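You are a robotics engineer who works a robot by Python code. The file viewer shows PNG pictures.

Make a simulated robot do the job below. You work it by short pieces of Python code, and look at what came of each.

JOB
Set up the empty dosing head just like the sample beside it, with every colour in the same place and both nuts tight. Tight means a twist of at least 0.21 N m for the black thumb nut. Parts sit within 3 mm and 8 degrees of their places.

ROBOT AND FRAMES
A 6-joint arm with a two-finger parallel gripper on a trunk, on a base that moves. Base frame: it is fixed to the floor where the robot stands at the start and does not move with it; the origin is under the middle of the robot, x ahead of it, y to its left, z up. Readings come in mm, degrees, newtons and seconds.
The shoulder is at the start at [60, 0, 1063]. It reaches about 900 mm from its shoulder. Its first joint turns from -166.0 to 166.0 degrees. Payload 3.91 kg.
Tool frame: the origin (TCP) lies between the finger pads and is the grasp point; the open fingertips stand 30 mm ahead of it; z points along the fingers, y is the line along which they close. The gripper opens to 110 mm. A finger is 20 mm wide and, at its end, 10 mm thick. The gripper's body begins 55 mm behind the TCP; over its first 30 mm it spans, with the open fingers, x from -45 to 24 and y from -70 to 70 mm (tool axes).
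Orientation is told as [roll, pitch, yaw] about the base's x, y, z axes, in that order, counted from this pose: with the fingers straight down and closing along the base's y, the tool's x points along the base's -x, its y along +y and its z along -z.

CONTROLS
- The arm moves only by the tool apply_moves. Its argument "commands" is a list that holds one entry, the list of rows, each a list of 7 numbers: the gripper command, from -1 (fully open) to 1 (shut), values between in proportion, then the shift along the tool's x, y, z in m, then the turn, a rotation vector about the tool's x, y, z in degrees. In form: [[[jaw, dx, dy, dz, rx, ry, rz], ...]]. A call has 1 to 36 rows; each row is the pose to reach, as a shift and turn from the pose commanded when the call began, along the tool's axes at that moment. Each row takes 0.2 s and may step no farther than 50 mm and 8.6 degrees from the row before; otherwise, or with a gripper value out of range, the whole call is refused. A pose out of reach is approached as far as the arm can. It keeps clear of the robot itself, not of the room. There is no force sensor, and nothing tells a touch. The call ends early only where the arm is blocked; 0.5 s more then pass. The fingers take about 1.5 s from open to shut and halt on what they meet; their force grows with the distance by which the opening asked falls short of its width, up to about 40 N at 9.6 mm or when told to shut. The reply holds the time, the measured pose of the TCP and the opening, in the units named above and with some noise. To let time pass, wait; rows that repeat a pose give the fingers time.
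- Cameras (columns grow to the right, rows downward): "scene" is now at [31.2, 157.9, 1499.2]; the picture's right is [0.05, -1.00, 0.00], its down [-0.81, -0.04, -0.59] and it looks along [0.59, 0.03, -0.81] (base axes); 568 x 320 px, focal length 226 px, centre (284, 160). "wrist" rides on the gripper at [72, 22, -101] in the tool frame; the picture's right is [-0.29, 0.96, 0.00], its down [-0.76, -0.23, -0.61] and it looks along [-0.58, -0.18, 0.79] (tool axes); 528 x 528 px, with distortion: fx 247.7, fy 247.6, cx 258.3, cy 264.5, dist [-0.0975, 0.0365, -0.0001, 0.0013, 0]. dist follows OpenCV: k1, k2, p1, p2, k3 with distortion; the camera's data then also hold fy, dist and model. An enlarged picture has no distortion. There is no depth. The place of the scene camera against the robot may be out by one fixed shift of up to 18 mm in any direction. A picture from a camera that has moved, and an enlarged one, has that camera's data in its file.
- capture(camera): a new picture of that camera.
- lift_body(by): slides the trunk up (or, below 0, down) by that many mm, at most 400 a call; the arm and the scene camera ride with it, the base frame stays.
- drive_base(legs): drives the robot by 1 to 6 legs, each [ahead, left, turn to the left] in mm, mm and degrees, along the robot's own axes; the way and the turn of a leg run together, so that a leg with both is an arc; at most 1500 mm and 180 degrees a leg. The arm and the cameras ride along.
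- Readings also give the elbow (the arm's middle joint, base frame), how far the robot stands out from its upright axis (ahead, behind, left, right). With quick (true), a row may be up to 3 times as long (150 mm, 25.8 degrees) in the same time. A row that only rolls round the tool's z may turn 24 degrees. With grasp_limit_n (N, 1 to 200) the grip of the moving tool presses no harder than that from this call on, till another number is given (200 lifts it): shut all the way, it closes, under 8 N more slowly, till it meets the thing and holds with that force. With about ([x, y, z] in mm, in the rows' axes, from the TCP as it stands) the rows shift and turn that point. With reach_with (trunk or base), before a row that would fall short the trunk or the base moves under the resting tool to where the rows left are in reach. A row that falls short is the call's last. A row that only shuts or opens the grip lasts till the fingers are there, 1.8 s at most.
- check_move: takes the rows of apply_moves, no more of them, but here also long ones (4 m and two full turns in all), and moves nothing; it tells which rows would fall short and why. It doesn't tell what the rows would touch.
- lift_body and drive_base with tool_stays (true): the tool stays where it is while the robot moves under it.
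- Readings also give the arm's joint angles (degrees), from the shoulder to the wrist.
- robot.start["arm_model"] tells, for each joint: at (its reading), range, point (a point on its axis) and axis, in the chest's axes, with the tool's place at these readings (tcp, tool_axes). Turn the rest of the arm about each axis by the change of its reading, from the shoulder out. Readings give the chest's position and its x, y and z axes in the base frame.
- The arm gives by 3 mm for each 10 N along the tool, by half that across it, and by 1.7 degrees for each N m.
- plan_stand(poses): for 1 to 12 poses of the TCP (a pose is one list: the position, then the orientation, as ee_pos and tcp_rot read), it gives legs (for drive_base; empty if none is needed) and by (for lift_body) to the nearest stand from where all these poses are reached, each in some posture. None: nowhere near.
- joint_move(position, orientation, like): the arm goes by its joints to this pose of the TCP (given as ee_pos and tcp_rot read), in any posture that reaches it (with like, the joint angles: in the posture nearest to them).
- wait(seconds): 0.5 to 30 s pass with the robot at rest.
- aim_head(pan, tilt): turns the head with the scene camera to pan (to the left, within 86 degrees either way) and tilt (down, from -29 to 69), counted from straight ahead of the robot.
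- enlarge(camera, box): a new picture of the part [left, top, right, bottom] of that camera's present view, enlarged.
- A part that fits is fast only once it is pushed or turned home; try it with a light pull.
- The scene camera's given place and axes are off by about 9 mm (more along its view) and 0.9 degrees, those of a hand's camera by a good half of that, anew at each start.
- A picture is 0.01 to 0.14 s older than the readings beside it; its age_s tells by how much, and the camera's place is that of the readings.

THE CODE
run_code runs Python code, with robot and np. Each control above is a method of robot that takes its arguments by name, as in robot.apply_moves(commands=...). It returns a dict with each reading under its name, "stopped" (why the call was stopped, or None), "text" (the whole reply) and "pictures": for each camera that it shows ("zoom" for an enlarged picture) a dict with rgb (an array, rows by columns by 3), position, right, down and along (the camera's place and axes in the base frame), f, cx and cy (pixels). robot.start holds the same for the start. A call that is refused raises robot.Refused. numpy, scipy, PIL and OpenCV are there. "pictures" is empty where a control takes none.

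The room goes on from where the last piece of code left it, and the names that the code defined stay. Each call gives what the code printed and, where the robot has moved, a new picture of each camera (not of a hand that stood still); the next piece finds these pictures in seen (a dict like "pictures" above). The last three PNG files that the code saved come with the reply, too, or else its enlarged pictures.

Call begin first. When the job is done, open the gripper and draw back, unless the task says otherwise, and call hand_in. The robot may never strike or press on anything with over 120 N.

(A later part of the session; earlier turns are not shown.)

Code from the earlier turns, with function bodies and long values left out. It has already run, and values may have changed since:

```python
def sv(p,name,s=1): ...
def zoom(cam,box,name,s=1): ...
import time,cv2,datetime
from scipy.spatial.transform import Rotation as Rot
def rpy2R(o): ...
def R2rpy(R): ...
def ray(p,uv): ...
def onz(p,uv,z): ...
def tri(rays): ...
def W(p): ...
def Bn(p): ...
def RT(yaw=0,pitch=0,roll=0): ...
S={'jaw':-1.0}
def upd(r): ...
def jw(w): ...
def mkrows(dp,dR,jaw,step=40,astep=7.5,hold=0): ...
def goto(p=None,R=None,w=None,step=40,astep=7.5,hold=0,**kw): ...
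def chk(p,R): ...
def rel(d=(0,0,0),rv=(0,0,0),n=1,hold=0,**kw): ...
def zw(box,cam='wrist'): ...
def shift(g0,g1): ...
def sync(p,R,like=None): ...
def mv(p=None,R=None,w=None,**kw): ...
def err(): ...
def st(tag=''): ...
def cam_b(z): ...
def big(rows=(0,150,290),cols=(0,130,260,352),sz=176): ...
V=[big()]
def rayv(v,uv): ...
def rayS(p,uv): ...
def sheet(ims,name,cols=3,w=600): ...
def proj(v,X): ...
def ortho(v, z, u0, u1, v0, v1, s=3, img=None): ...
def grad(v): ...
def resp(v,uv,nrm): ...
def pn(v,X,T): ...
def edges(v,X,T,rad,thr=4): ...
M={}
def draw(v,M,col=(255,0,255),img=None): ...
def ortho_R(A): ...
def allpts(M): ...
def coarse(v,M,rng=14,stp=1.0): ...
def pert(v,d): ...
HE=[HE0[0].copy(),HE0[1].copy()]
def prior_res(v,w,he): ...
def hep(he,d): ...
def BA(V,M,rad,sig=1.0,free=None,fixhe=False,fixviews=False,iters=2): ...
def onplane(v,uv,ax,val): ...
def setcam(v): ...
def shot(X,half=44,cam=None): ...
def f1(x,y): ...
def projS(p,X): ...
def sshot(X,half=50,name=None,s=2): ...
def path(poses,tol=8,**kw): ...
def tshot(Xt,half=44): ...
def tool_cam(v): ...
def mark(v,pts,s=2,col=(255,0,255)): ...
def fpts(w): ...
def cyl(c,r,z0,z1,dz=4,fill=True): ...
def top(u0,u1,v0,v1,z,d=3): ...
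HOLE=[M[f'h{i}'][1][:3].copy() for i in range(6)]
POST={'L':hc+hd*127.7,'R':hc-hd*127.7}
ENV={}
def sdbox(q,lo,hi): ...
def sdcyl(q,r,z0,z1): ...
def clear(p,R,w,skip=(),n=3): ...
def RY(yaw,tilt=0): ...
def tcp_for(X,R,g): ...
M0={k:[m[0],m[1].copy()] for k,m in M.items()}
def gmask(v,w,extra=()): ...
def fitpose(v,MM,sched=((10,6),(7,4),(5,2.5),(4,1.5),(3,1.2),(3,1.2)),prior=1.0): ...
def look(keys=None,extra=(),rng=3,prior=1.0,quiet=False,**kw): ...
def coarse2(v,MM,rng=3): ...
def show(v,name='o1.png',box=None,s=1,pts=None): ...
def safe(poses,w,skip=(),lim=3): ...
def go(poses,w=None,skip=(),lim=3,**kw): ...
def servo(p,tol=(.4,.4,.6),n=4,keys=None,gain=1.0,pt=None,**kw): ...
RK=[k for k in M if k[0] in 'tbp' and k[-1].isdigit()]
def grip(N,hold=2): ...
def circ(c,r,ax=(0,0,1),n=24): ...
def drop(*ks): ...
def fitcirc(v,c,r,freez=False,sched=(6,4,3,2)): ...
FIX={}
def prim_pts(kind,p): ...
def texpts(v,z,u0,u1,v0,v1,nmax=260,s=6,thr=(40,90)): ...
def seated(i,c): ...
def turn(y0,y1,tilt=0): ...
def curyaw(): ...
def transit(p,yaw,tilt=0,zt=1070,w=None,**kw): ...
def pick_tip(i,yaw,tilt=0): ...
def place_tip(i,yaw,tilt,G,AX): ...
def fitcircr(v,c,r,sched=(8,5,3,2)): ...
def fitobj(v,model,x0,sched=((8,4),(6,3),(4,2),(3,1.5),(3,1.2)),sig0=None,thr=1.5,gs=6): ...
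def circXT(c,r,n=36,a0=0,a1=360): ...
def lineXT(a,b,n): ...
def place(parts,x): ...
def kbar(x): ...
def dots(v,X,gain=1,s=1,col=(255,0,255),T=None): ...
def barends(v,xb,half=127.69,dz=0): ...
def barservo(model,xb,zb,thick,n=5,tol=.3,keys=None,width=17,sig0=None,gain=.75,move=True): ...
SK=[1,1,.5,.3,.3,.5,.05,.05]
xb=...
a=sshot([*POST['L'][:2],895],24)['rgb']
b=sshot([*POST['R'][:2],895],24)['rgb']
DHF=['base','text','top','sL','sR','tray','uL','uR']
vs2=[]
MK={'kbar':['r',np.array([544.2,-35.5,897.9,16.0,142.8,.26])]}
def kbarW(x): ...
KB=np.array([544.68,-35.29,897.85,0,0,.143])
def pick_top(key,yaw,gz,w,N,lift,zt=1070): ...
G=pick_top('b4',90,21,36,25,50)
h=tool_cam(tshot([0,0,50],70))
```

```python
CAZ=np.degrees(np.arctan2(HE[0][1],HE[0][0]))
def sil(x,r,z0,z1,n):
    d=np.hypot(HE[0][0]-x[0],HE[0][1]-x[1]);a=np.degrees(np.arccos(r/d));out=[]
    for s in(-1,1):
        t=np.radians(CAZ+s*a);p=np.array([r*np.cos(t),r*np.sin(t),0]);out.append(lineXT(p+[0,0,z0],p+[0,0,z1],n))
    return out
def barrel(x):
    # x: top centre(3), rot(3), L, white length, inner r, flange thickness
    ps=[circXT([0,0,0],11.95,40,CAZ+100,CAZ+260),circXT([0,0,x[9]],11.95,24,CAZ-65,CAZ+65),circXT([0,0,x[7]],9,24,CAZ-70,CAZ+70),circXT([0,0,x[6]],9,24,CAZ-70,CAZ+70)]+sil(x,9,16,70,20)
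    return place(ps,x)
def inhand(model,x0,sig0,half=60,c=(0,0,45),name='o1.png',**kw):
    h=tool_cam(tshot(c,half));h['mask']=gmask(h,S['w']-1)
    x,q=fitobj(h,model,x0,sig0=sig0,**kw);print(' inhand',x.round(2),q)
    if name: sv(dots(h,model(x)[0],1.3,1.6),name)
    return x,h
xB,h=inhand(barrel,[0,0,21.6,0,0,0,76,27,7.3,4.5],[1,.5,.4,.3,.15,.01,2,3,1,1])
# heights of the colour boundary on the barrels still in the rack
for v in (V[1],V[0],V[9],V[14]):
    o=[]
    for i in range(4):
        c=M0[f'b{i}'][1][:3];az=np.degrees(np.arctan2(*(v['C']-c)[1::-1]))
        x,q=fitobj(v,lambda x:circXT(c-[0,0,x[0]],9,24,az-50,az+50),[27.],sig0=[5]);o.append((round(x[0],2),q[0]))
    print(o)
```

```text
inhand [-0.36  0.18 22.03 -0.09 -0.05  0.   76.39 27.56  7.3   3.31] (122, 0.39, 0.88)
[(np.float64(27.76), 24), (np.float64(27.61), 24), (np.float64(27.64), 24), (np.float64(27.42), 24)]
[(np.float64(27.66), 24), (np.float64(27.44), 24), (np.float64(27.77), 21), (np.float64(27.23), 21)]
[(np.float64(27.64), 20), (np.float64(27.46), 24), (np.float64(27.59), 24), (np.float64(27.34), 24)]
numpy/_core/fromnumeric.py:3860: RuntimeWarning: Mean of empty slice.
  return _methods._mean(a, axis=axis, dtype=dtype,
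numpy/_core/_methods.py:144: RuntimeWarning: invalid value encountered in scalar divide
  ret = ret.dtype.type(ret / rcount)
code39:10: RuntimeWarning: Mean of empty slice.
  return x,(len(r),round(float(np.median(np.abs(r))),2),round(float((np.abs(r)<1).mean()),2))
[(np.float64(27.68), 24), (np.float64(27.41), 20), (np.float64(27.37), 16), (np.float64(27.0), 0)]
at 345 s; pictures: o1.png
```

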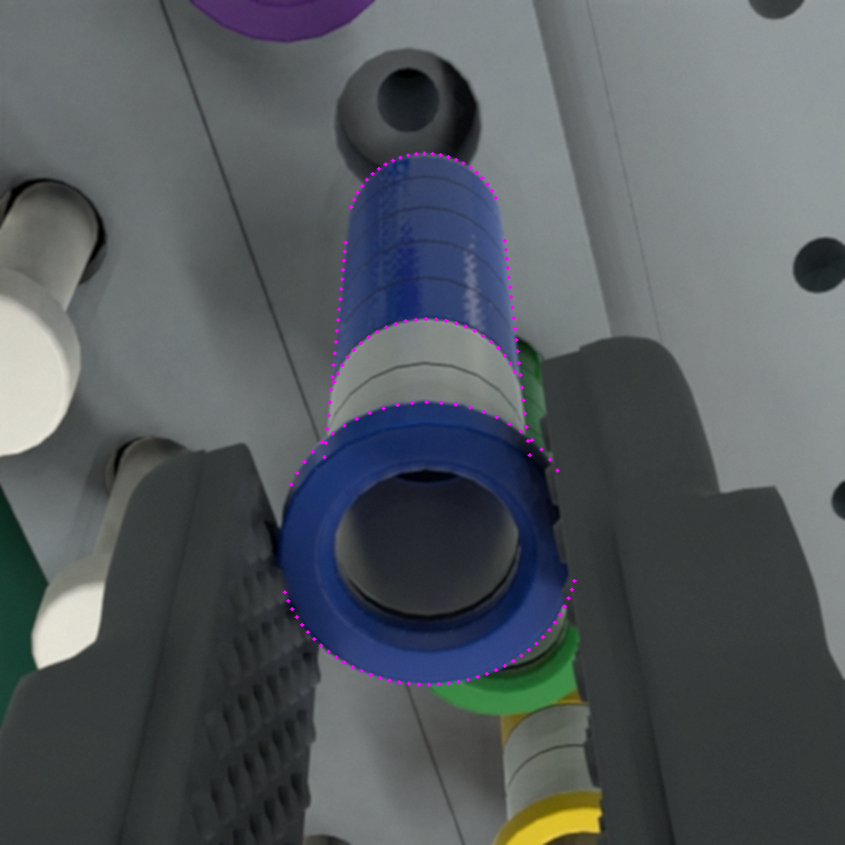

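```python
def Rx_(x): return Rot.from_rotvec(x[3:6],degrees=True).as_matrix()
def along(x,L): return x[:3]+Rx_(x)@[0,0,L]
def setK():
    X,T=kbarW(KB);FIX['kbar']=(X,T);M['kbar']=['x:kbar',np.zeros(1)]
    return [Rx_(KB)@[0,(2.5-i)*35.92,0]+KB[:3] for i in range(6)]
KH=setK()
def occl(v):
    """mask what the black bar, posts and seated parts hide of the lower landmarks"""
    m=v['mask'].copy();sets=[np.array([[u,vv,z] for u in(528,561) for vv in np.linspace(-179,108,30) for z in(889,898.5)])]+[ENV[k] for k in ENV if k[:4]=='post' or k[0] in 'BP']
    for P in sets:
        P=P[(P-v['C'])@v['Rc'][:,2]>15]
        if len(P)>2: cv2.fillConvexPoly(m,cv2.convexHull(np.clip(proj(v,P),-2e4,2e4).astype(np.int32)),0)
    return cv2.erode(m,np.ones((7,7),np.uint8))
def look2(extra=(),quiet=False):
    v=setcam(big());v['mask0']=v['mask']=gmask(v,S['w'],extra)
    MM={k:M[k] for k in DHF+RK+['kbar'] if k in M}
    coarse2(v,MM,3);v['mask']=occl(v)
    low={k:M[k] for k in DHF+RK if k in M and k[0]!='u'}
    fitpose(v,low,((5,3),(4,2),(3,1.5),(3,1.2),(3,1.2)));v['MM']=low
    if not quiet: print('look2: true-cmd',(v['pt']-S['c']).round(2),Rot.from_matrix(v['Rt']@S['Rc'].T).as_rotvec(degrees=True).round(2),'read-cmd',err()[0],'fit',v['fit'])
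    return v
def fitK(v):
    x,q=fitobj(dict(v,mask=v['mask0']),kbarW,KB,sig0=[1,1,.15,.03,.03,.2],sched=((5,2.5),(3,1.5),(3,1.2),(2,1.2)));return x,q
def servo2(p,pt,extra,tol=(.35,.35,1.5),n=4,gain=.7):
    p=np.array(p,float)
    for i in range(n+1):
        v=look2(extra,True);e=p-(v['pt']+v['Rt']@pt);xk,q=fitK(v)
        print(' servo2 e',e.round(2),'true-cmd',(v['pt']-S['c']).round(2),v['fit'],'bar',(xk-KB)[[0,1,2,5]].round(2),q)
        if (np.abs(e)<tol).all() or i==n: break
        if np.abs(e).max()>6: raise RuntimeError('large error')
        mv(S['c']+gain*e*(np.abs(e)>np.array(tol)*.6),hold=2)
    return v
HB=[([-13,-13,20],[13,13,27]),([-10,-10,20],[10,10,100])]
Pb=along(xB,76.4);tgt=KH[0]+[-.2,-.1,0]
print(transit(tgt+[0,0,16]-RY(90)@Pb,90,0,zt=1120))
v=servo2(tgt+[0,0,16],Pb,HB,tol=(.7,.7,2),n=2)
mv(S['c']+[0,0,-13],step=5,hold=2)
v=servo2(tgt+[0,0,3],Pb,HB)
sv(dots(v,kbarW(KB)[0],img if False else 1.2) if False else draw(v,dict(v['MM']),img=dots(v,kbarW(KB)[0],1.2,col=(0,255,255))),'o1.png')
z=sshot(tgt+[0,0,-10],26,'o2.png')
```

```text
(26.2, 'postL', 'tip')
 servo2 e [-0.25 -0.6  -0.78] true-cmd [0.15 0.46 0.78] (320, 0.12, 0.98) bar [-0.09  0.08 -0.07 -0.  ] (172, 0.39, 0.9)
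 servo2 e [-0.5  -1.04 -0.26] true-cmd [0.42 0.84 0.26] (309, 0.13, 0.99) bar [-0.08  0.01 -0.06  0.  ] (158, 0.35, 0.92)
 servo2 e [-0.5   0.14  0.22] true-cmd [ 0.76  0.41 -0.22] (312, 0.14, 0.99) bar [-0.07  0.03 -0.05 -0.  ] (154, 0.35, 0.95)
 servo2 e [-0.51  0.08  0.26] true-cmd [ 1.09  0.47 -0.26] (312, 0.16, 0.99) bar [-0.11  0.05 -0.06 -0.01] (154, 0.39, 0.94)
 servo2 e [0.63 0.18 0.45] true-cmd [ 0.39  0.38 -0.45] (313, 0.14, 0.98) bar [-0.04  0.04 -0.03  0.02] (150, 0.32, 0.97)
 servo2 e [0.51 0.14 0.37] true-cmd [ 0.08  0.42 -0.37] (313, 0.13, 0.98) bar [-0.01  0.04 -0.02  0.01] (150, 0.34, 0.97)
at 354 s; pictures: scene, wrist, o1.png, o2.png
```

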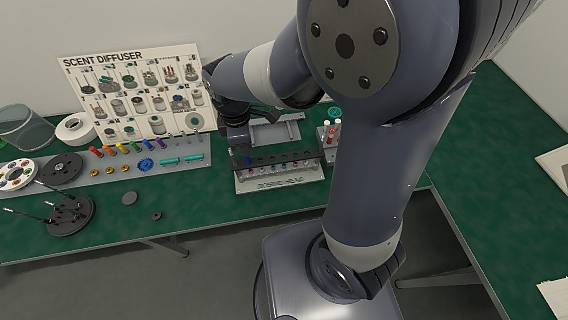

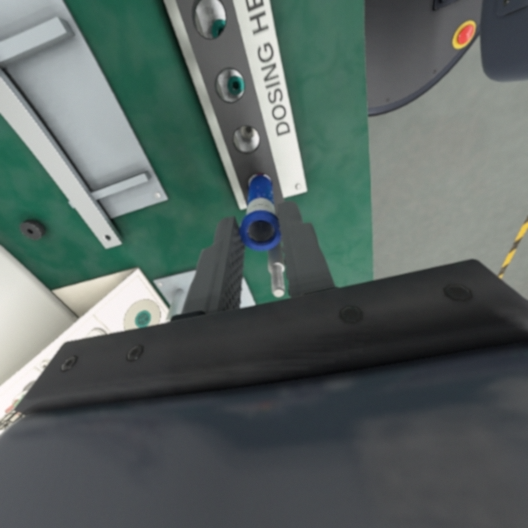

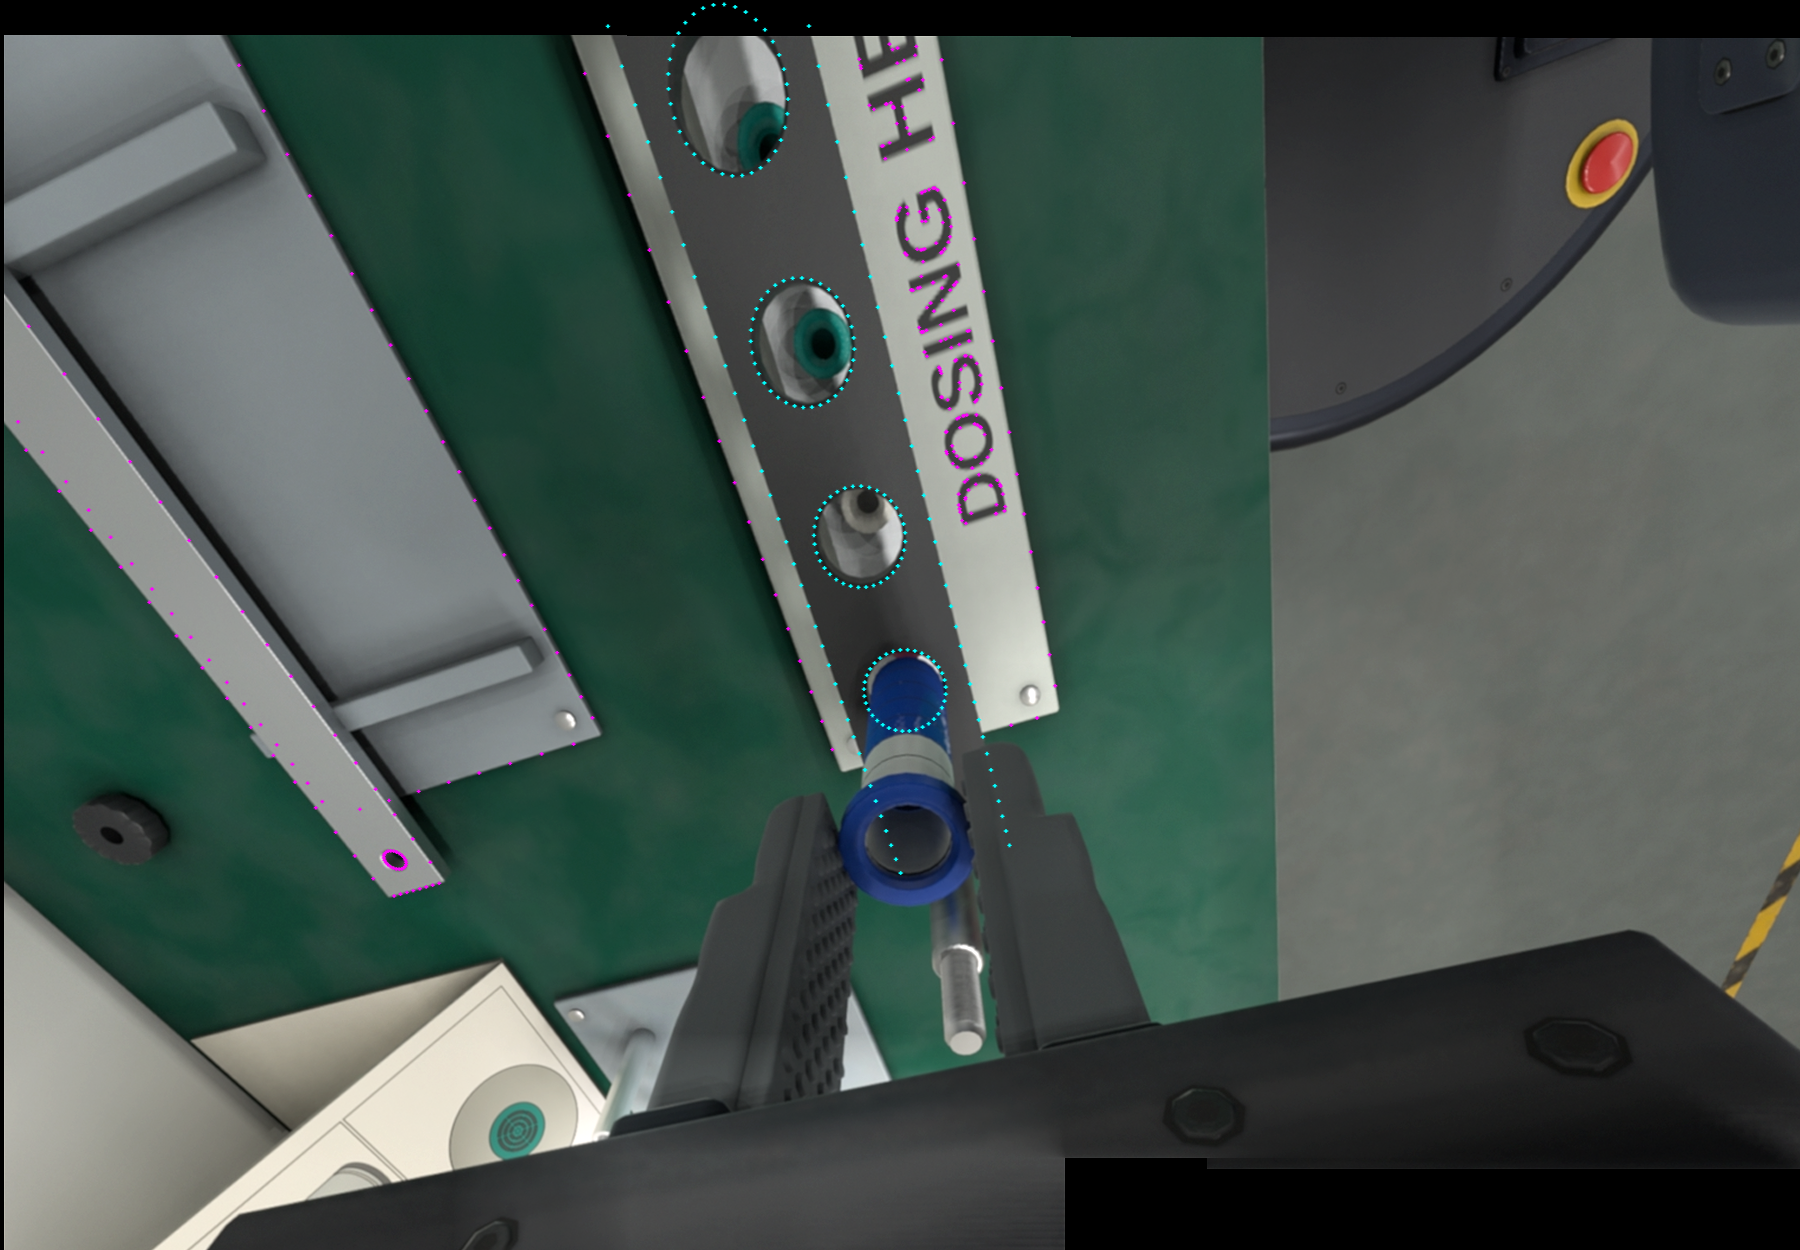

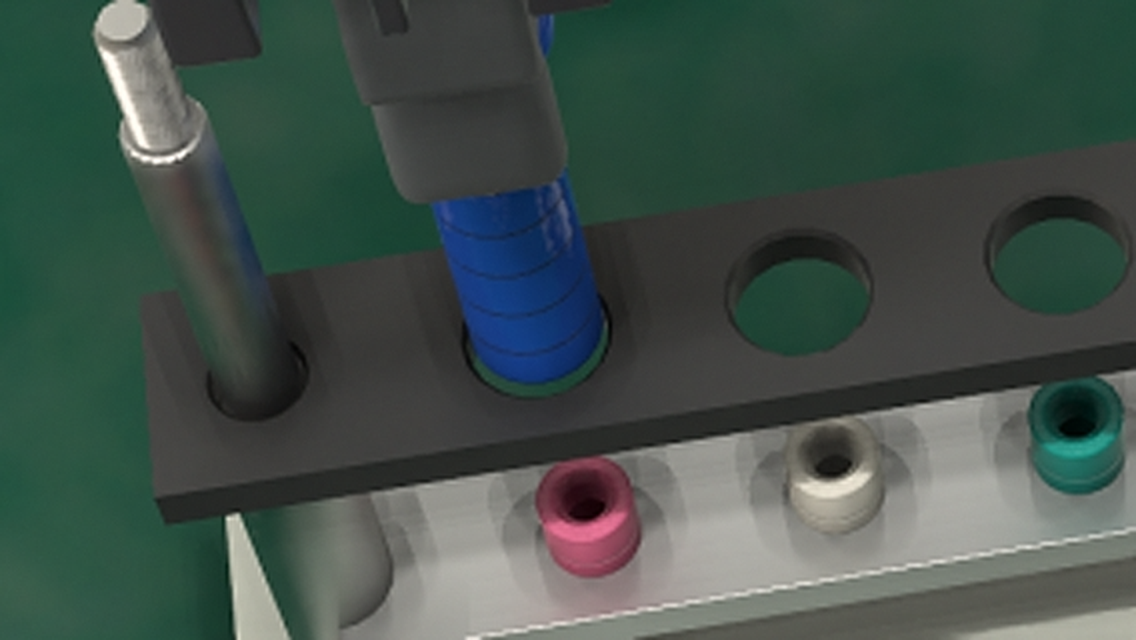

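```python
SB=[1,.5,1.5,.5,.5,.01,.02,.02,.02,.02]
def status(x,model,L,extra,sig,half=60):
    v=look2(extra,True);h=tool_cam(tshot((0,0,45),half));h['mask']=gmask(h,S['w']-1)
    x2,q=fitobj(h,model,x,sig0=sig);P=v['pt']+v['Rt']@along(x2,L);Tp=v['pt']+v['Rt']@x2[:3]
    print(' top',Tp.round(2),'end',P.round(2),'true-cmd',(v['pt']-S['c']).round(2),'read',err()[0],'slip',(x2-x)[:5].round(2),q,v['fit'])
    return v,x2,P
mv(S['c']+[.25,0,-8],step=2,hold=2);v,x2,P=status(xB,barrel,76.4,HB,SB)
if v['pt'][2]-S['c'][2]<1.5:
    mv(S['c']+[0,0,-25],step=4,hold=2);v,x2,P=status(xB,barrel,76.4,HB,SB)
z=sshot(tgt+[0,0,-25],26,'o2.png');print(M['T0'])
```

```text
top [543.91  53.48 969.29] end [543.79  53.97 892.89] true-cmd [-0.13 -0.03 -0.23] read [-0.95 -0.58  0.02] slip [ 0.13 -0.03 -0.27 -0.01 -0.25] (122, 0.42, 0.8) (306, 0.13, 0.98)
 top [545.01  54.04 943.53] end [544.81  54.37 867.13] true-cmd [ 0.97  0.54 -1.05] read [ 0.31  0.76 -1.98] slip [ 0.15 -0.02 -0.32 -0.08 -0.08] (98, 0.28, 0.82) (289, 0.29, 0.94)
['c', array([543.521,  53.754, 852.05 ,   7.   ])]
at 357 s; pictures: scene, wrist, o2.png
```

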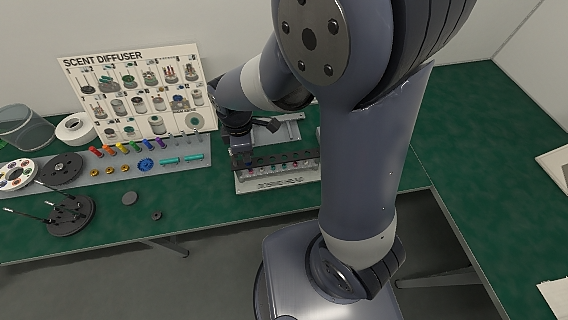

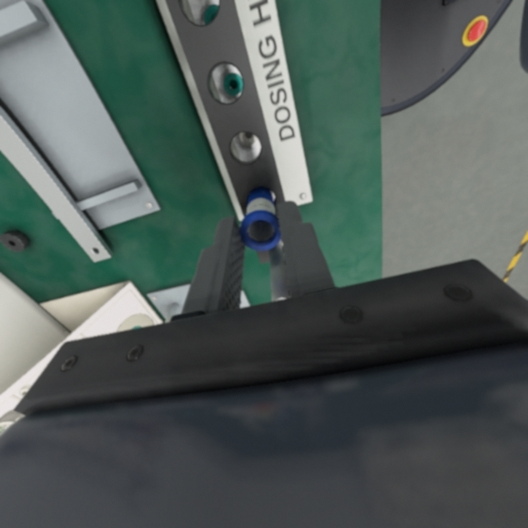

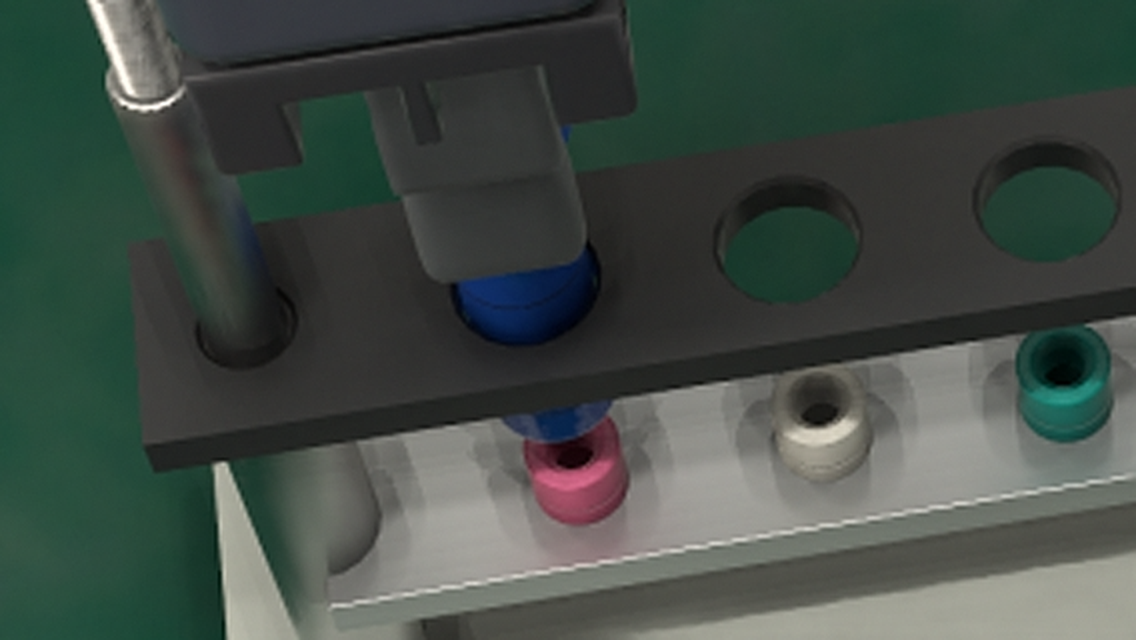

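```python
mv(S['c']+[-.7,-.2,-4],step=2,hold=2);v,x2,P=status(xB,barrel,76.4,HB,SB)
for k in range(7):
    mv(S['c']+[0,0,-3 if k<2 else -2],step=1.5,hold=2);v,x2,P=status(xB,barrel,76.4,HB,SB)
    if v['pt'][2]-S['c'][2]>1.3 or abs(x2[2]-xB[2])>1.2: break
z=sshot(tgt+[0,0,-25],26,'o2.png');st()
```

```text
top [543.05  53.98 940.44] end [542.79  54.32 864.04] true-cmd [-0.31  0.65 -0.05] read [-0.47  0.45 -0.18] slip [ 0.12 -0.05 -0.23 -0.12 -0.09] (92, 0.29, 0.84) (289, 0.28, 0.95)
 top [543.36  53.5  937.05] end [543.31  53.76 860.65] true-cmd [ 0.04  0.2  -0.5 ] read [0.13 0.33 0.12] slip [ 0.15 -0.02 -0.3   0.07 -0.05] (88, 0.34, 0.83) (289, 0.31, 0.92)
 top [543.92  53.24 934.24] end [543.66  53.58 857.84] true-cmd [ 0.56  0.01 -0.42] read [ 0.24  0.61 -0.48] slip [ 0.21 -0.04 -0.41 -0.13 -0.12] (85, 0.23, 0.82) (286, 0.32, 0.91)
 top [543.72  53.91 932.31] end [543.34  54.36 855.91] true-cmd [ 0.34  0.69 -0.39] read [-0.06  0.4   0.12] slip [ 0.24 -0.07 -0.44 -0.21 -0.16] (84, 0.25, 0.87) (286, 0.32, 0.92)
 top [543.97  53.66 930.48] end [543.64  54.06 854.09] true-cmd [ 0.6   0.45 -0.22] read [ 0.88 -0.49 -0.38] slip [ 0.24 -0.05 -0.45 -0.19 -0.13] (79, 0.21, 0.91) (286, 0.34, 0.93)
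 top [543.86  53.72 929.95] end [543.68  54.07 853.55] true-cmd [0.46 0.5  1.25] read [ 1.07 -0.57  1.52] slip [ 0.23 -0.05 -0.45 -0.15 -0.1 ] (80, 0.26, 0.89) (286, 0.39, 0.91)
 top [543.72  53.8  929.79] end [543.69  54.16 853.39] true-cmd [0.25 0.58 3.11] read [ 0.85 -0.59  3.42] slip [ 0.22 -0.06 -0.43 -0.21 -0.13] (81, 0.24, 0.9) (286, 0.4, 0.88)
 cmd [543.48  53.06 948.28] [ 0.  0. 90.] err [ 0.85 -0.59  3.42] [-0.  -0.2 -0.1] w 23.2 q [-30.2, 25.7, 0.0, 106.3, 0.1, 47.8, -59.4] t 363.9
at 364 s; pictures: scene, wrist, o2.png
```

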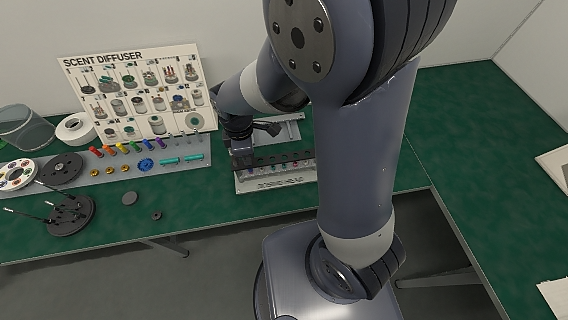

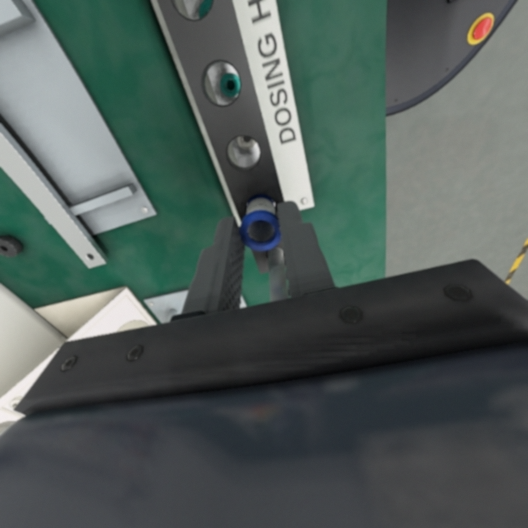

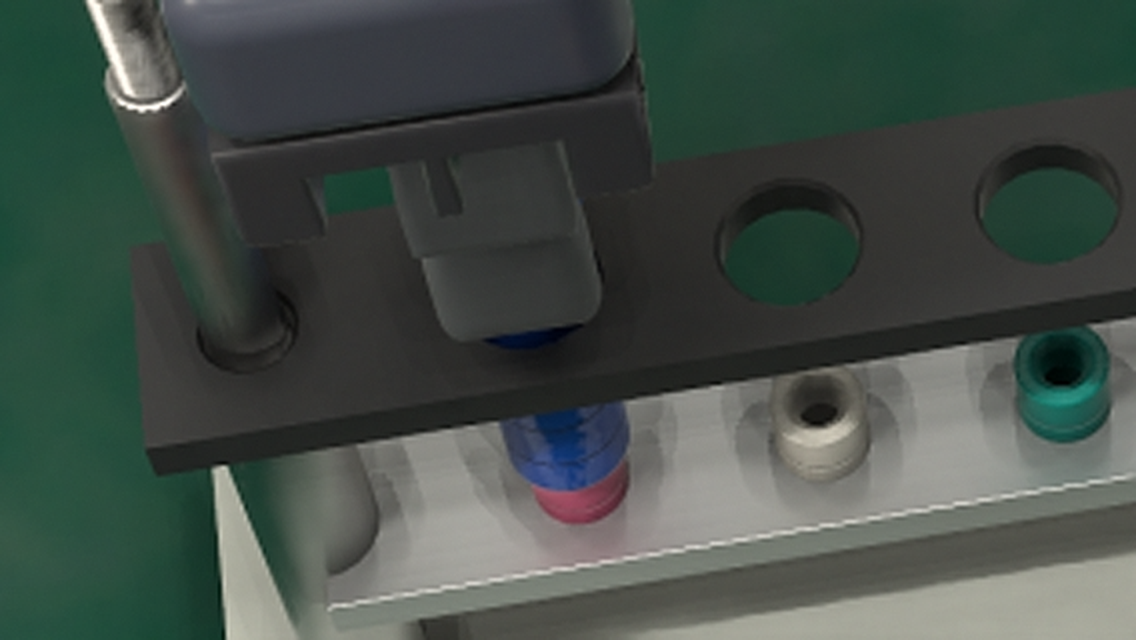

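```python
def release_barrel(i):
    global KB,KH
    mv(S['c']+[0,0,2.8],hold=1);mv(w=36,hold=3);mv(S['c']+[0,0,45],step=10,hold=2)
    ENV[f'B{i}']=np.vstack([cyl(HOLE[i],9,854,926),cyl(HOLE[i],12,926,930)])
    v=look2();xk,q=fitK(v);KB=np.r_[xk[:2],KB[2:5],xk[5]];KH=setK();print('bar',KB,q)
    v['mask']=v['mask0'];az=np.degrees(np.arctan2(*(v['C']-HOLE[i])[1::-1]))
    def mod(x): return place([circXT([0,0,0],11.95,40,az+95,az+265),circXT([0,0,-3.3],11.95,24,az-65,az+65),circXT([0,0,-27.6],9,24,az-60,az+60)],np.r_[x,0,0,0])
    x,q=fitobj(v,mod,[*HOLE[i][:2],930],sig0=[2,2,.5]);print('barrel top',x-np.r_[HOLE[i][:2],0],q);BT[i]=x
    h=shot(np.r_[HOLE[i][:2],915],50);h['C'],h['Rc']=v['C'],v['Rc'];sv(dots(h,mod(x)[0],1.2,1.5),'o2.png')
BT={}
def pick_barrel(key):
    G=pick_top(key,90,21,36,25,50)
    x,h=inhand(barrel,[G[0],0,G[2],0,0,0,76.4,27.58,7.3,3.3],[1,.5,.4,.3,.3,.01,.05,.05,.05,.05]);return x
release_barrel(0)
xB=pick_barrel('b2')
```

```text
look2: true-cmd [-0.32  0.12 -0.69] [ 0.1   0.02 -0.15] read-cmd [-1.3   0.23 -0.18] fit (311, 0.12, 0.96)
bar [544.418 -35.741 897.85    0.      0.      0.303] (191, 0.35, 0.94)
barrel top [  0.068  -0.228 930.195] (88, 0.33, 0.94)
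clear (24.1, 'b1', 'tip')
 servo e [-1.27  0.31 -0.97] rot [ 0.18  0.03 -0.16] true-cmd [ 1.28 -0.38  0.97] (231, 0.39, 0.86)
 servo e [ 0.38 -0.09 -0.3 ] rot [ 0.17  0.01 -0.15] true-cmd [0.57 0.02 1.03] (231, 0.37, 0.84)
 servo e [ 1.52 -1.06  0.58] rot [ 0.21  0.03 -0.16] true-cmd [-0.56  0.98  0.45] (187, 0.38, 0.79)
 servo e [ 0.54 -0.98  0.64] rot [ 0.23  0.04 -0.15] true-cmd [-0.72  1.69 -0.05] (187, 0.34, 0.79)
 servo e [-0.55  0.12 -0.39] rot [ 0.22  0.04 -0.16] true-cmd [-0.03  1.33  0.5 ] (192, 0.36, 0.77)
 servo e [-0.59  0.1  -0.43] rot [ 0.22  0.02 -0.15] true-cmd [0.41 1.35 0.54] (188, 0.38, 0.8)
grip cmd [ 624.81 -311.19  906.72] [ 0.  0. 90.] err [-0.89  0.79  0.88] [ 0.   0.  -0.1] w 23.1 q [25.0, 39.1, 0.0, 94.1, 0.1, 46.9, -114.7] t 377.3
 cmd [ 624.81 -311.19  956.72] [ 0.  0. 90.] err [-1.21 -0.91  1.68] [ 0.2  0.1 -0.1] w 23.1 q [25.1, 33.5, 0.0, 92.2, 0.1, 54.4, -114.8] t 379.2
G [-0.095  0.    21.432]
 inhand [ 0.12  0.1  21.68  0.37  0.02  0.   76.4  27.58  7.3   3.3 ] (127, 0.22, 0.95)
at 379 s; pictures: scene, wrist, o2.png, o1.png
```

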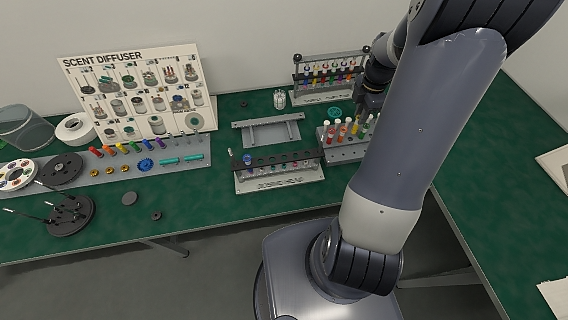

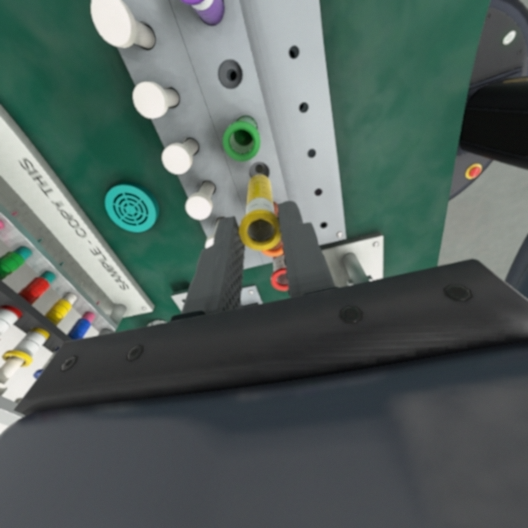

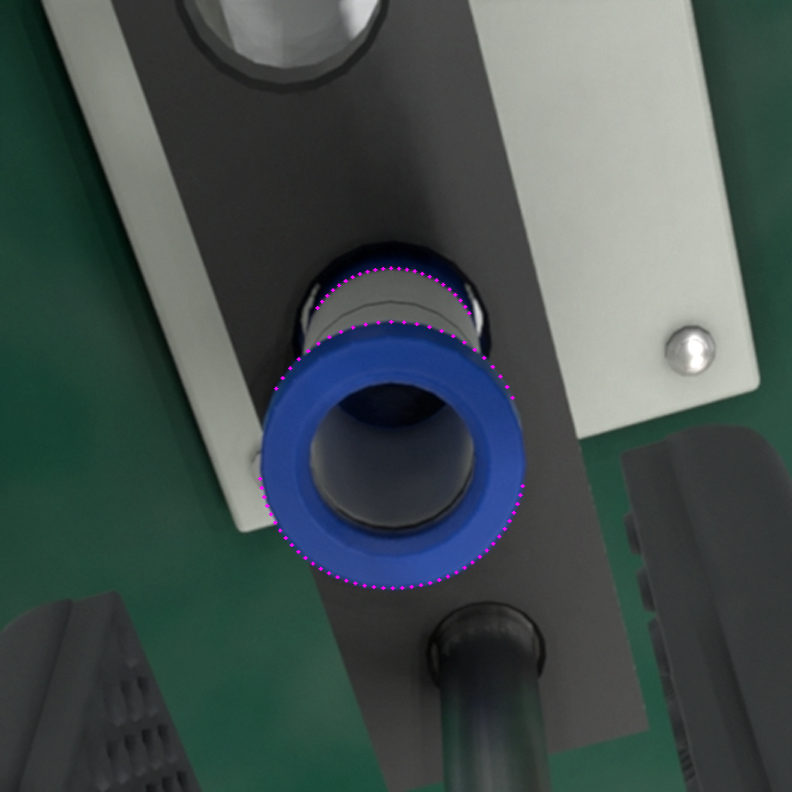

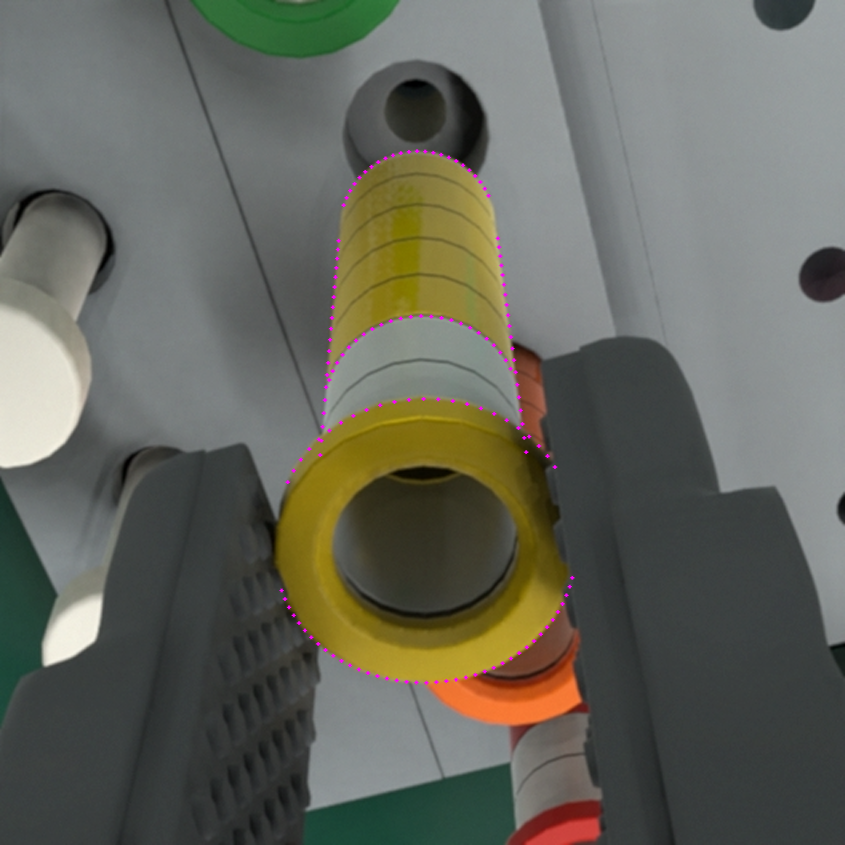

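```python
def lag(v): return v['pt'][2]-S['c'][2]
def place_barrel(i,xB,yaw=90):
    Pb=along(xB,76.4);tgt=KH[i].copy();tgt[:2]=.7*tgt[:2]+.3*HOLE[i][:2]
    print('clear',transit(tgt+[0,0,16]-RY(yaw)@Pb,yaw,0,zt=1120))
    v=servo2(tgt+[0,0,16],Pb,HB,tol=(.8,.8,2),n=2)
    mv(S['c']+[0,0,-13],step=5,hold=2)
    v=servo2(tgt+[0,0,3],Pb,HB,tol=(.45,.45,1.5),n=3)
    mv(S['c']+[0,0,-8],step=2,hold=2);v,x2,P=status(xB,barrel,76.4,HB,SB)
    if lag(v)>1.8 or abs(x2[2]-xB[2])>1.2: raise RuntimeError('caught at the bar')
    mv(S['c']+[0,0,866-P[2]],step=4,hold=2);v,x2,P=status(xB,barrel,76.4,HB,SB)
    if lag(v)>1.8 or abs(x2[2]-xB[2])>1.2: raise RuntimeError('caught in the bar')
    aim=(M[f'T{i}'][1][:2]+HOLE[i][:2])/2
    for k in range(8):
        e=np.clip(.5*(aim-P[:2]),-.5,.5)*(k<2)
        mv(S['c']+[*e,-4 if k<2 else -2.2],step=1.5,hold=2);v,x2,P=status(xB,barrel,76.4,HB,SB)
        if lag(v)>2.0 or abs(x2[2]-xB[2])>1.5: break
    if P[2]+76.4>930.8: raise RuntimeError('barrel high')
    release_barrel(i)
place_barrel(1,xB)
xB=pick_barrel('b0')
```

```text
clear (54.4, 'B0', 'tip')
 servo2 e [-0.45 -2.8   0.11] true-cmd [ 0.5   2.44 -0.11] (392, 0.15, 0.99) bar [-0.17 -0.28 -0.06 -0.06] (170, 0.35, 0.89)
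 servo2 e [-0.23  0.13  0.47] true-cmd [ 0.32  1.56 -0.47] (403, 0.14, 1.0) bar [-0.14 -0.21 -0.05 -0.05] (171, 0.34, 0.91)
 servo2 e [ 0.23  0.63 -0.03] true-cmd [-0.15  1.11  0.03] (395, 0.13, 1.0) bar [-0.13 -0.14 -0.04 -0.03] (156, 0.31, 0.97)
 servo2 e [ 0.34  0.61 -0.14] true-cmd [-0.25  0.72  0.14] (395, 0.13, 0.99) bar [-0.14 -0.1  -0.05 -0.03] (156, 0.28, 0.97)
 servo2 e [-0.06 -0.11  0.25] true-cmd [-0.08  0.99 -0.25] (391, 0.12, 0.99) bar [-0.13 -0.14 -0.05 -0.03] (158, 0.31, 0.94)
 top [544.1   17.3  969.96] end [544.63  17.83 893.57] true-cmd [0.33 0.28 0.42] read [-1.07  0.23  1.07] slip [ 0.15  0.04 -0.3   0.06 -0.34] (121, 0.28, 0.88) (386, 0.15, 0.99)
 top [544.01  17.19 942.36] end [544.62  18.19 865.97] true-cmd [0.24 0.15 0.39] read [ 0.67 -0.54 -0.66] slip [ 0.12  0.05 -0.29  0.11 -0.7 ] (93, 0.33, 0.87) (369, 0.25, 0.96)
 top [544.01  17.45 938.56] end [544.77  18.47 862.17] true-cmd [0.49 0.45 0.54] read [1.95 0.8  0.54] slip [ 0.15  0.07 -0.34  0.21 -0.7 ] (92, 0.34, 0.88) (364, 0.26, 0.96)
 top [543.39  16.82 934.76] end [543.86  17.85 858.37] true-cmd [0.14 0.01 0.69] read [ 1.6  -0.19  0.94] slip [ 0.18  0.03 -0.38  0.   -0.73] (86, 0.32, 0.83) (361, 0.28, 0.94)
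 top [543.07  17.32 931.87] end [543.48  18.45 855.48] true-cmd [-0.16  0.5   0.02] read [-0.53 -0.44 -1.06] slip [ 0.17  0.03 -0.37 -0.01 -0.77] (80, 0.22, 0.89) (358, 0.28, 0.93)
 top [542.84  17.   930.21] end [543.39  18.11 853.82] true-cmd [-0.41  0.2   0.48] read [-0.55 -0.22  1.34] slip [ 0.2   0.04 -0.45  0.04 -0.77] (80, 0.25, 0.88) (358, 0.27, 0.93)
 top [542.72  17.   929.65] end [543.15  18.16 853.26] true-cmd [-0.54  0.22  2.1 ] read [-0.4  -0.38  3.44] slip [ 0.21  0.03 -0.47 -0.07 -0.8 ] (78, 0.29, 0.88) (358, 0.3, 0.91)
look2: true-cmd [0.18 0.2  0.26] [ 0.06  0.04 -0.16] read-cmd [ 0.56 -0.11  0.54] fit (395, 0.13, 0.99)
bar [543.762 -35.911 897.85    0.      0.      0.291] (232, 0.4, 0.88)
barrel top [ -0.724   0.049 930.177] (88, 0.46, 0.89)
clear (24.1, 'b1', 'tip')
 servo e [ 1.32  0.34 -1.34] rot [ 0.1   0.14 -0.15] true-cmd [-1.27 -0.38  1.34] (225, 0.34, 0.84)
 servo e [-0.23  0.1   0.3 ] rot [ 0.1   0.13 -0.14] true-cmd [-0.72 -0.14  0.71] (223, 0.35, 0.87)
 servo e [-1.03  0.41  0.02] rot [ 0.09  0.11 -0.15] true-cmd [ 0.08 -0.44  0.68] (209, 0.4, 0.81)
 servo e [ 0.55 -0.33 -0.25] rot [ 0.1   0.14 -0.15] true-cmd [-0.72 -0.02  0.95] (206, 0.38, 0.82)
 servo e [-0.19 -0.46  0.1 ] rot [ 0.1   0.13 -0.14] true-cmd [-0.4   0.12  0.61] (204, 0.38, 0.83)
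grip cmd [ 625.07 -229.44  906.13] [ 0.  0. 90.] err [ 0.89  0.36 -0.13] [ 0.   0.2 -0.1] w 23.0 q [14.3, 36.5, 0.0, 99.3, -0.1, 44.5, -103.9] t 407.0
 cmd [ 625.07 -229.44  956.13] [ 0.  0. 90.] err [-0.96  0.85 -0.23] [ 0.   0.2 -0.1] w 23.0 q [14.4, 30.4, 0.0, 97.7, -0.1, 52.1, -103.9] t 408.9
G [ 0.464  0.    20.903]
 inhand [ 1.2   0.05 20.58  0.48 -0.14  0.   76.4  27.59  7.3   3.31] (128, 0.37, 0.9)
at 409 s; pictures: scene, wrist, o2.png, o1.png
```

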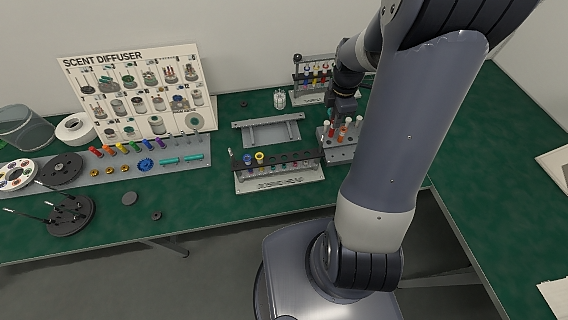

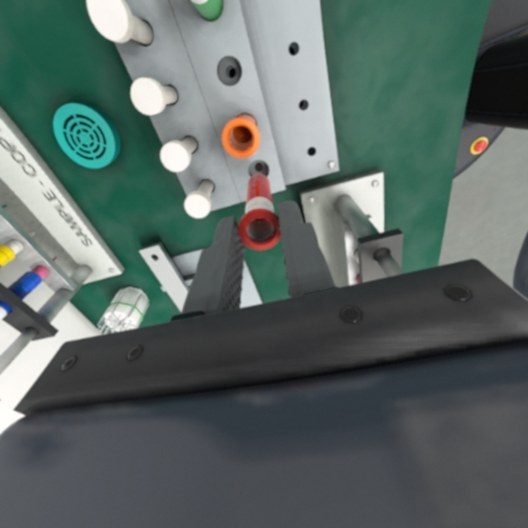

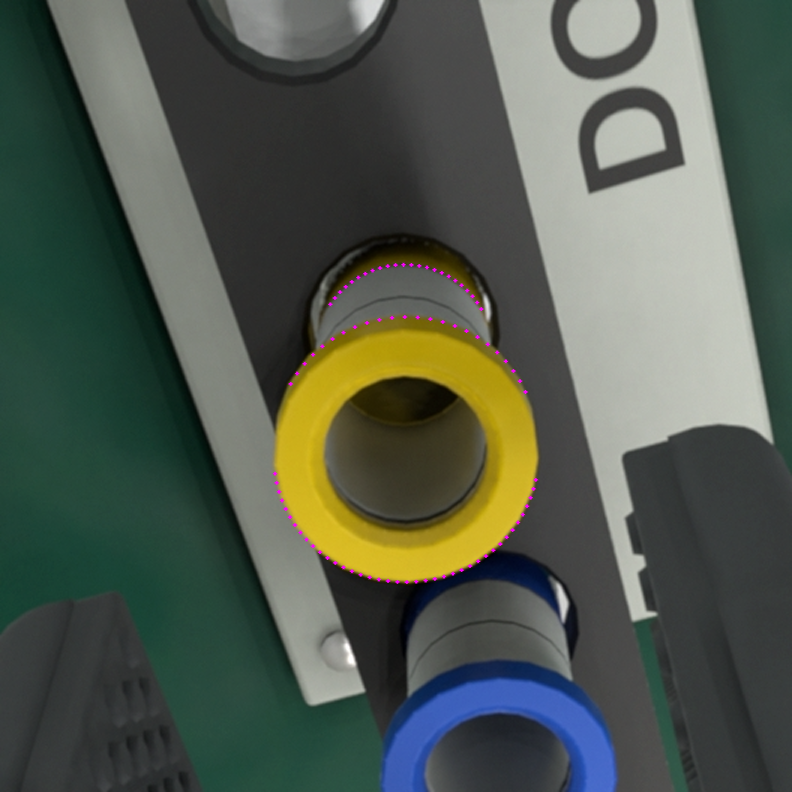

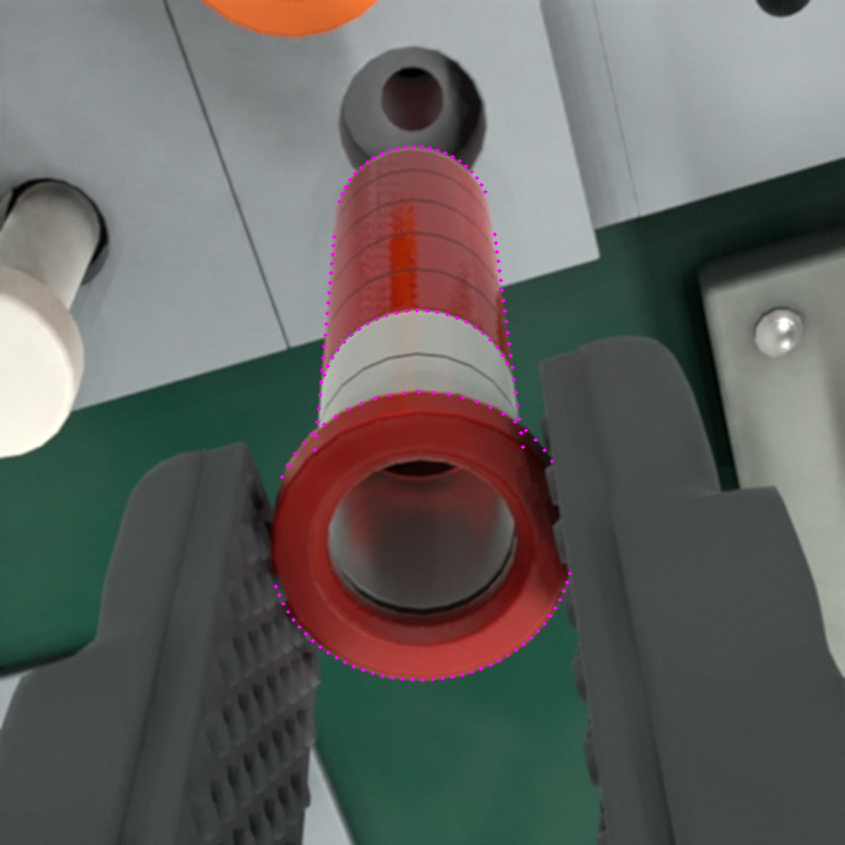

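```python
def place_barrel(i,xB,yaw=90):
    global KB,KH
    Pb=along(xB,76.4)
    def tg():
        t=KH[i].copy();t[:2]=.75*t[:2]+.25*HOLE[i][:2];return t
    print('clear',transit(tg()+[0,0,16]-RY(yaw)@Pb,yaw,0,zt=1120))
    v=servo2(tg()+[0,0,16],Pb,HB,tol=(.8,.8,2),n=2)
    xk,q=fitK(v);KB=np.r_[xk[:2],KB[2:5],xk[5]];KH=setK()
    mv(S['c']+[0,0,-13],step=5,hold=2)
    v=servo2(tg()+[0,0,3],Pb,HB,tol=(.45,.45,1.5),n=3)
    mv(S['c']+[0,0,-8],step=2,hold=2);v,x2,P=status(xB,barrel,76.4,HB,SB)
    if lag(v)>1.8 or abs(x2[2]-xB[2])>1.2: raise RuntimeError('caught at the bar')
    mv(S['c']+[0,0,866-P[2]],step=4,hold=2);v,x2,P=status(xB,barrel,76.4,HB,SB)
    if lag(v)>1.8 or abs(x2[2]-xB[2])>1.2: raise RuntimeError('caught in the bar')
    aim=(M[f'T{i}'][1][:2]+HOLE[i][:2])/2
    for k in range(8):
        mid=(P+v['pt']+v['Rt']@x2[:3])/2
        e=np.clip(.5*(aim-mid[:2]),-.5,.5)*(k<2)
        mv(S['c']+[*e,-4 if k<2 else -2.2],step=1.5,hold=2);v,x2,P=status(xB,barrel,76.4,HB,SB)
        if lag(v)>2.0 or abs(x2[2]-xB[2])>1.5: break
    if P[2]+76.4>930.8: raise RuntimeError('barrel high')
    release_barrel(i)
place_barrel(2,xB)
xB=pick_barrel('b3')
```

```text
clear (52.3, 'postR', 'body')
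 servo2 e [ 2.47 -1.94  0.68] true-cmd [-2.04  1.71 -0.68] (408, 0.12, 1.0) bar [ 0.16 -0.27 -0.01 -0.01] (180, 0.32, 0.92)
 servo2 e [ 0.57 -0.27 -0.  ] true-cmd [-1.89  1.45  0.01] (417, 0.13, 1.0) bar [ 0.12 -0.26 -0.05 -0.02] (178, 0.35, 0.91)
 servo2 e [-0.44  0.16 -0.03] true-cmd [-0.86  0.88  0.03] (407, 0.13, 1.0) bar [-0.1   0.08 -0.1   0.02] (167, 0.42, 0.93)
 top [543.48 -18.25 969.34] end [544.19 -18.03 892.94] true-cmd [-1.22  0.96  0.43] read [-1.34  1.37  0.28] slip [-0.14  0.08  0.33  0.24  0.05] (129, 0.34, 0.79) (403, 0.13, 1.0)
 top [543.89 -19.16 943.22] end [544.65 -18.72 866.82] true-cmd [-0.78  0.25  0.84] read [-1.28 -0.15  0.62] slip [ 0.04  0.12 -0.07  0.25 -0.15] (96, 0.3, 0.86) (387, 0.21, 0.98)
 top [543.96 -19.18 938.59] end [544.6  -18.68 862.2 ] true-cmd [-0.68 -0.22  0.12] read [0.41 0.32 0.92] slip [ 0.09  0.1  -0.17  0.19 -0.2 ] (93, 0.29, 0.83) (385, 0.23, 0.97)
 top [543.82 -18.39 934.74] end [544.28 -17.84 858.34] true-cmd [-0.82  0.1   0.22] read [-1.06  0.08  1.02] slip [ 0.12  0.07 -0.21  0.04 -0.24] (92, 0.27, 0.82) (382, 0.25, 0.97)
 top [544.51 -18.11 932.31] end [545.2  -17.59 855.92] true-cmd [-0.1   0.37 -0.01] read [1.71 1.16 0.32] slip [ 0.12  0.11 -0.22  0.2  -0.21] (91, 0.31, 0.84) (385, 0.26, 0.98)
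 top [544.2  -17.79 930.22] end [544.62 -17.33 853.82] true-cmd [-0.43  0.73  0.05] read [-0.42  0.05  0.62] slip [ 0.15  0.08 -0.27  0.03 -0.17] (88, 0.28, 0.82) (384, 0.28, 0.98)
 top [544.08 -17.8  929.83] end [544.59 -17.27 853.44] true-cmd [-0.56  0.7   1.86] read [-0.4  -0.17  2.72] slip [ 0.15  0.09 -0.27  0.05 -0.18] (89, 0.25, 0.82) (384, 0.29, 0.93)
 top [543.84 -17.85 929.66] end [544.5  -17.28 853.26] true-cmd [-0.88  0.66  3.87] read [-0.75 -0.25  4.72] slip [ 0.15  0.07 -0.28 -0.01 -0.21] (87, 0.26, 0.85) (382, 0.29, 0.93)
look2: true-cmd [-0.72 -0.09  0.49] [-0.06 -0.12 -0.17] read-cmd [-1.48 -0.19  0.22] fit (410, 0.14, 1.0)
bar [544.729 -35.82  897.85    0.      0.      0.178] (264, 0.37, 0.86)
barrel top [  0.876   0.013 930.297] (88, 0.37, 0.91)
clear (27.5, 'p3', 'tip')
 servo e [ 0.02 -1.37 -0.77] rot [ 0.11  0.05 -0.09] true-cmd [-0.    1.33  0.77] (181, 0.38, 0.78)
 servo e [ 0.53 -0.54 -0.23] rot [ 0.12  0.08 -0.07] true-cmd [-0.5   1.52  0.81] (178, 0.41, 0.79)
 servo e [0.68 0.7  1.03] rot [ 0.08  0.06 -0.09] true-cmd [-0.66  0.3  -0.23] (144, 0.42, 0.7)
 servo e [ 0.06  0.73 -0.49] rot [ 0.06  0.1  -0.09] true-cmd [-0.53 -0.25  0.52] (145, 0.48, 0.76)
 servo e [ 0.27 -0.25 -0.06] rot [ 0.09  0.08 -0.09] true-cmd [-0.75  0.17  0.09] (149, 0.44, 0.72)
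grip cmd [ 625.25 -349.53  906.51] [ 0.  0. 90.] err [-0.26 -0.67  0.19] [-0.1  0.2 -0.1] w 23.2 q [29.5, 41.2, 0.0, 90.2, -0.2, 48.8, -119.0] t 435.5
 cmd [ 625.25 -349.53  956.51] [ 0.  0. 90.] err [ 0.14 -0.18  0.89] [-0.1  0.2 -0.1] w 23.2 q [29.4, 35.7, 0.0, 88.4, -0.2, 56.0, -119.0] t 437.4
G [ 0.251  0.    21.058]
 inhand [ 0.12  0.04 20.94  0.2  -0.13  0.   76.4  27.58  7.3   3.31] (128, 0.29, 0.87)
at 437 s; pictures: scene, wrist, o2.png, o1.png
```

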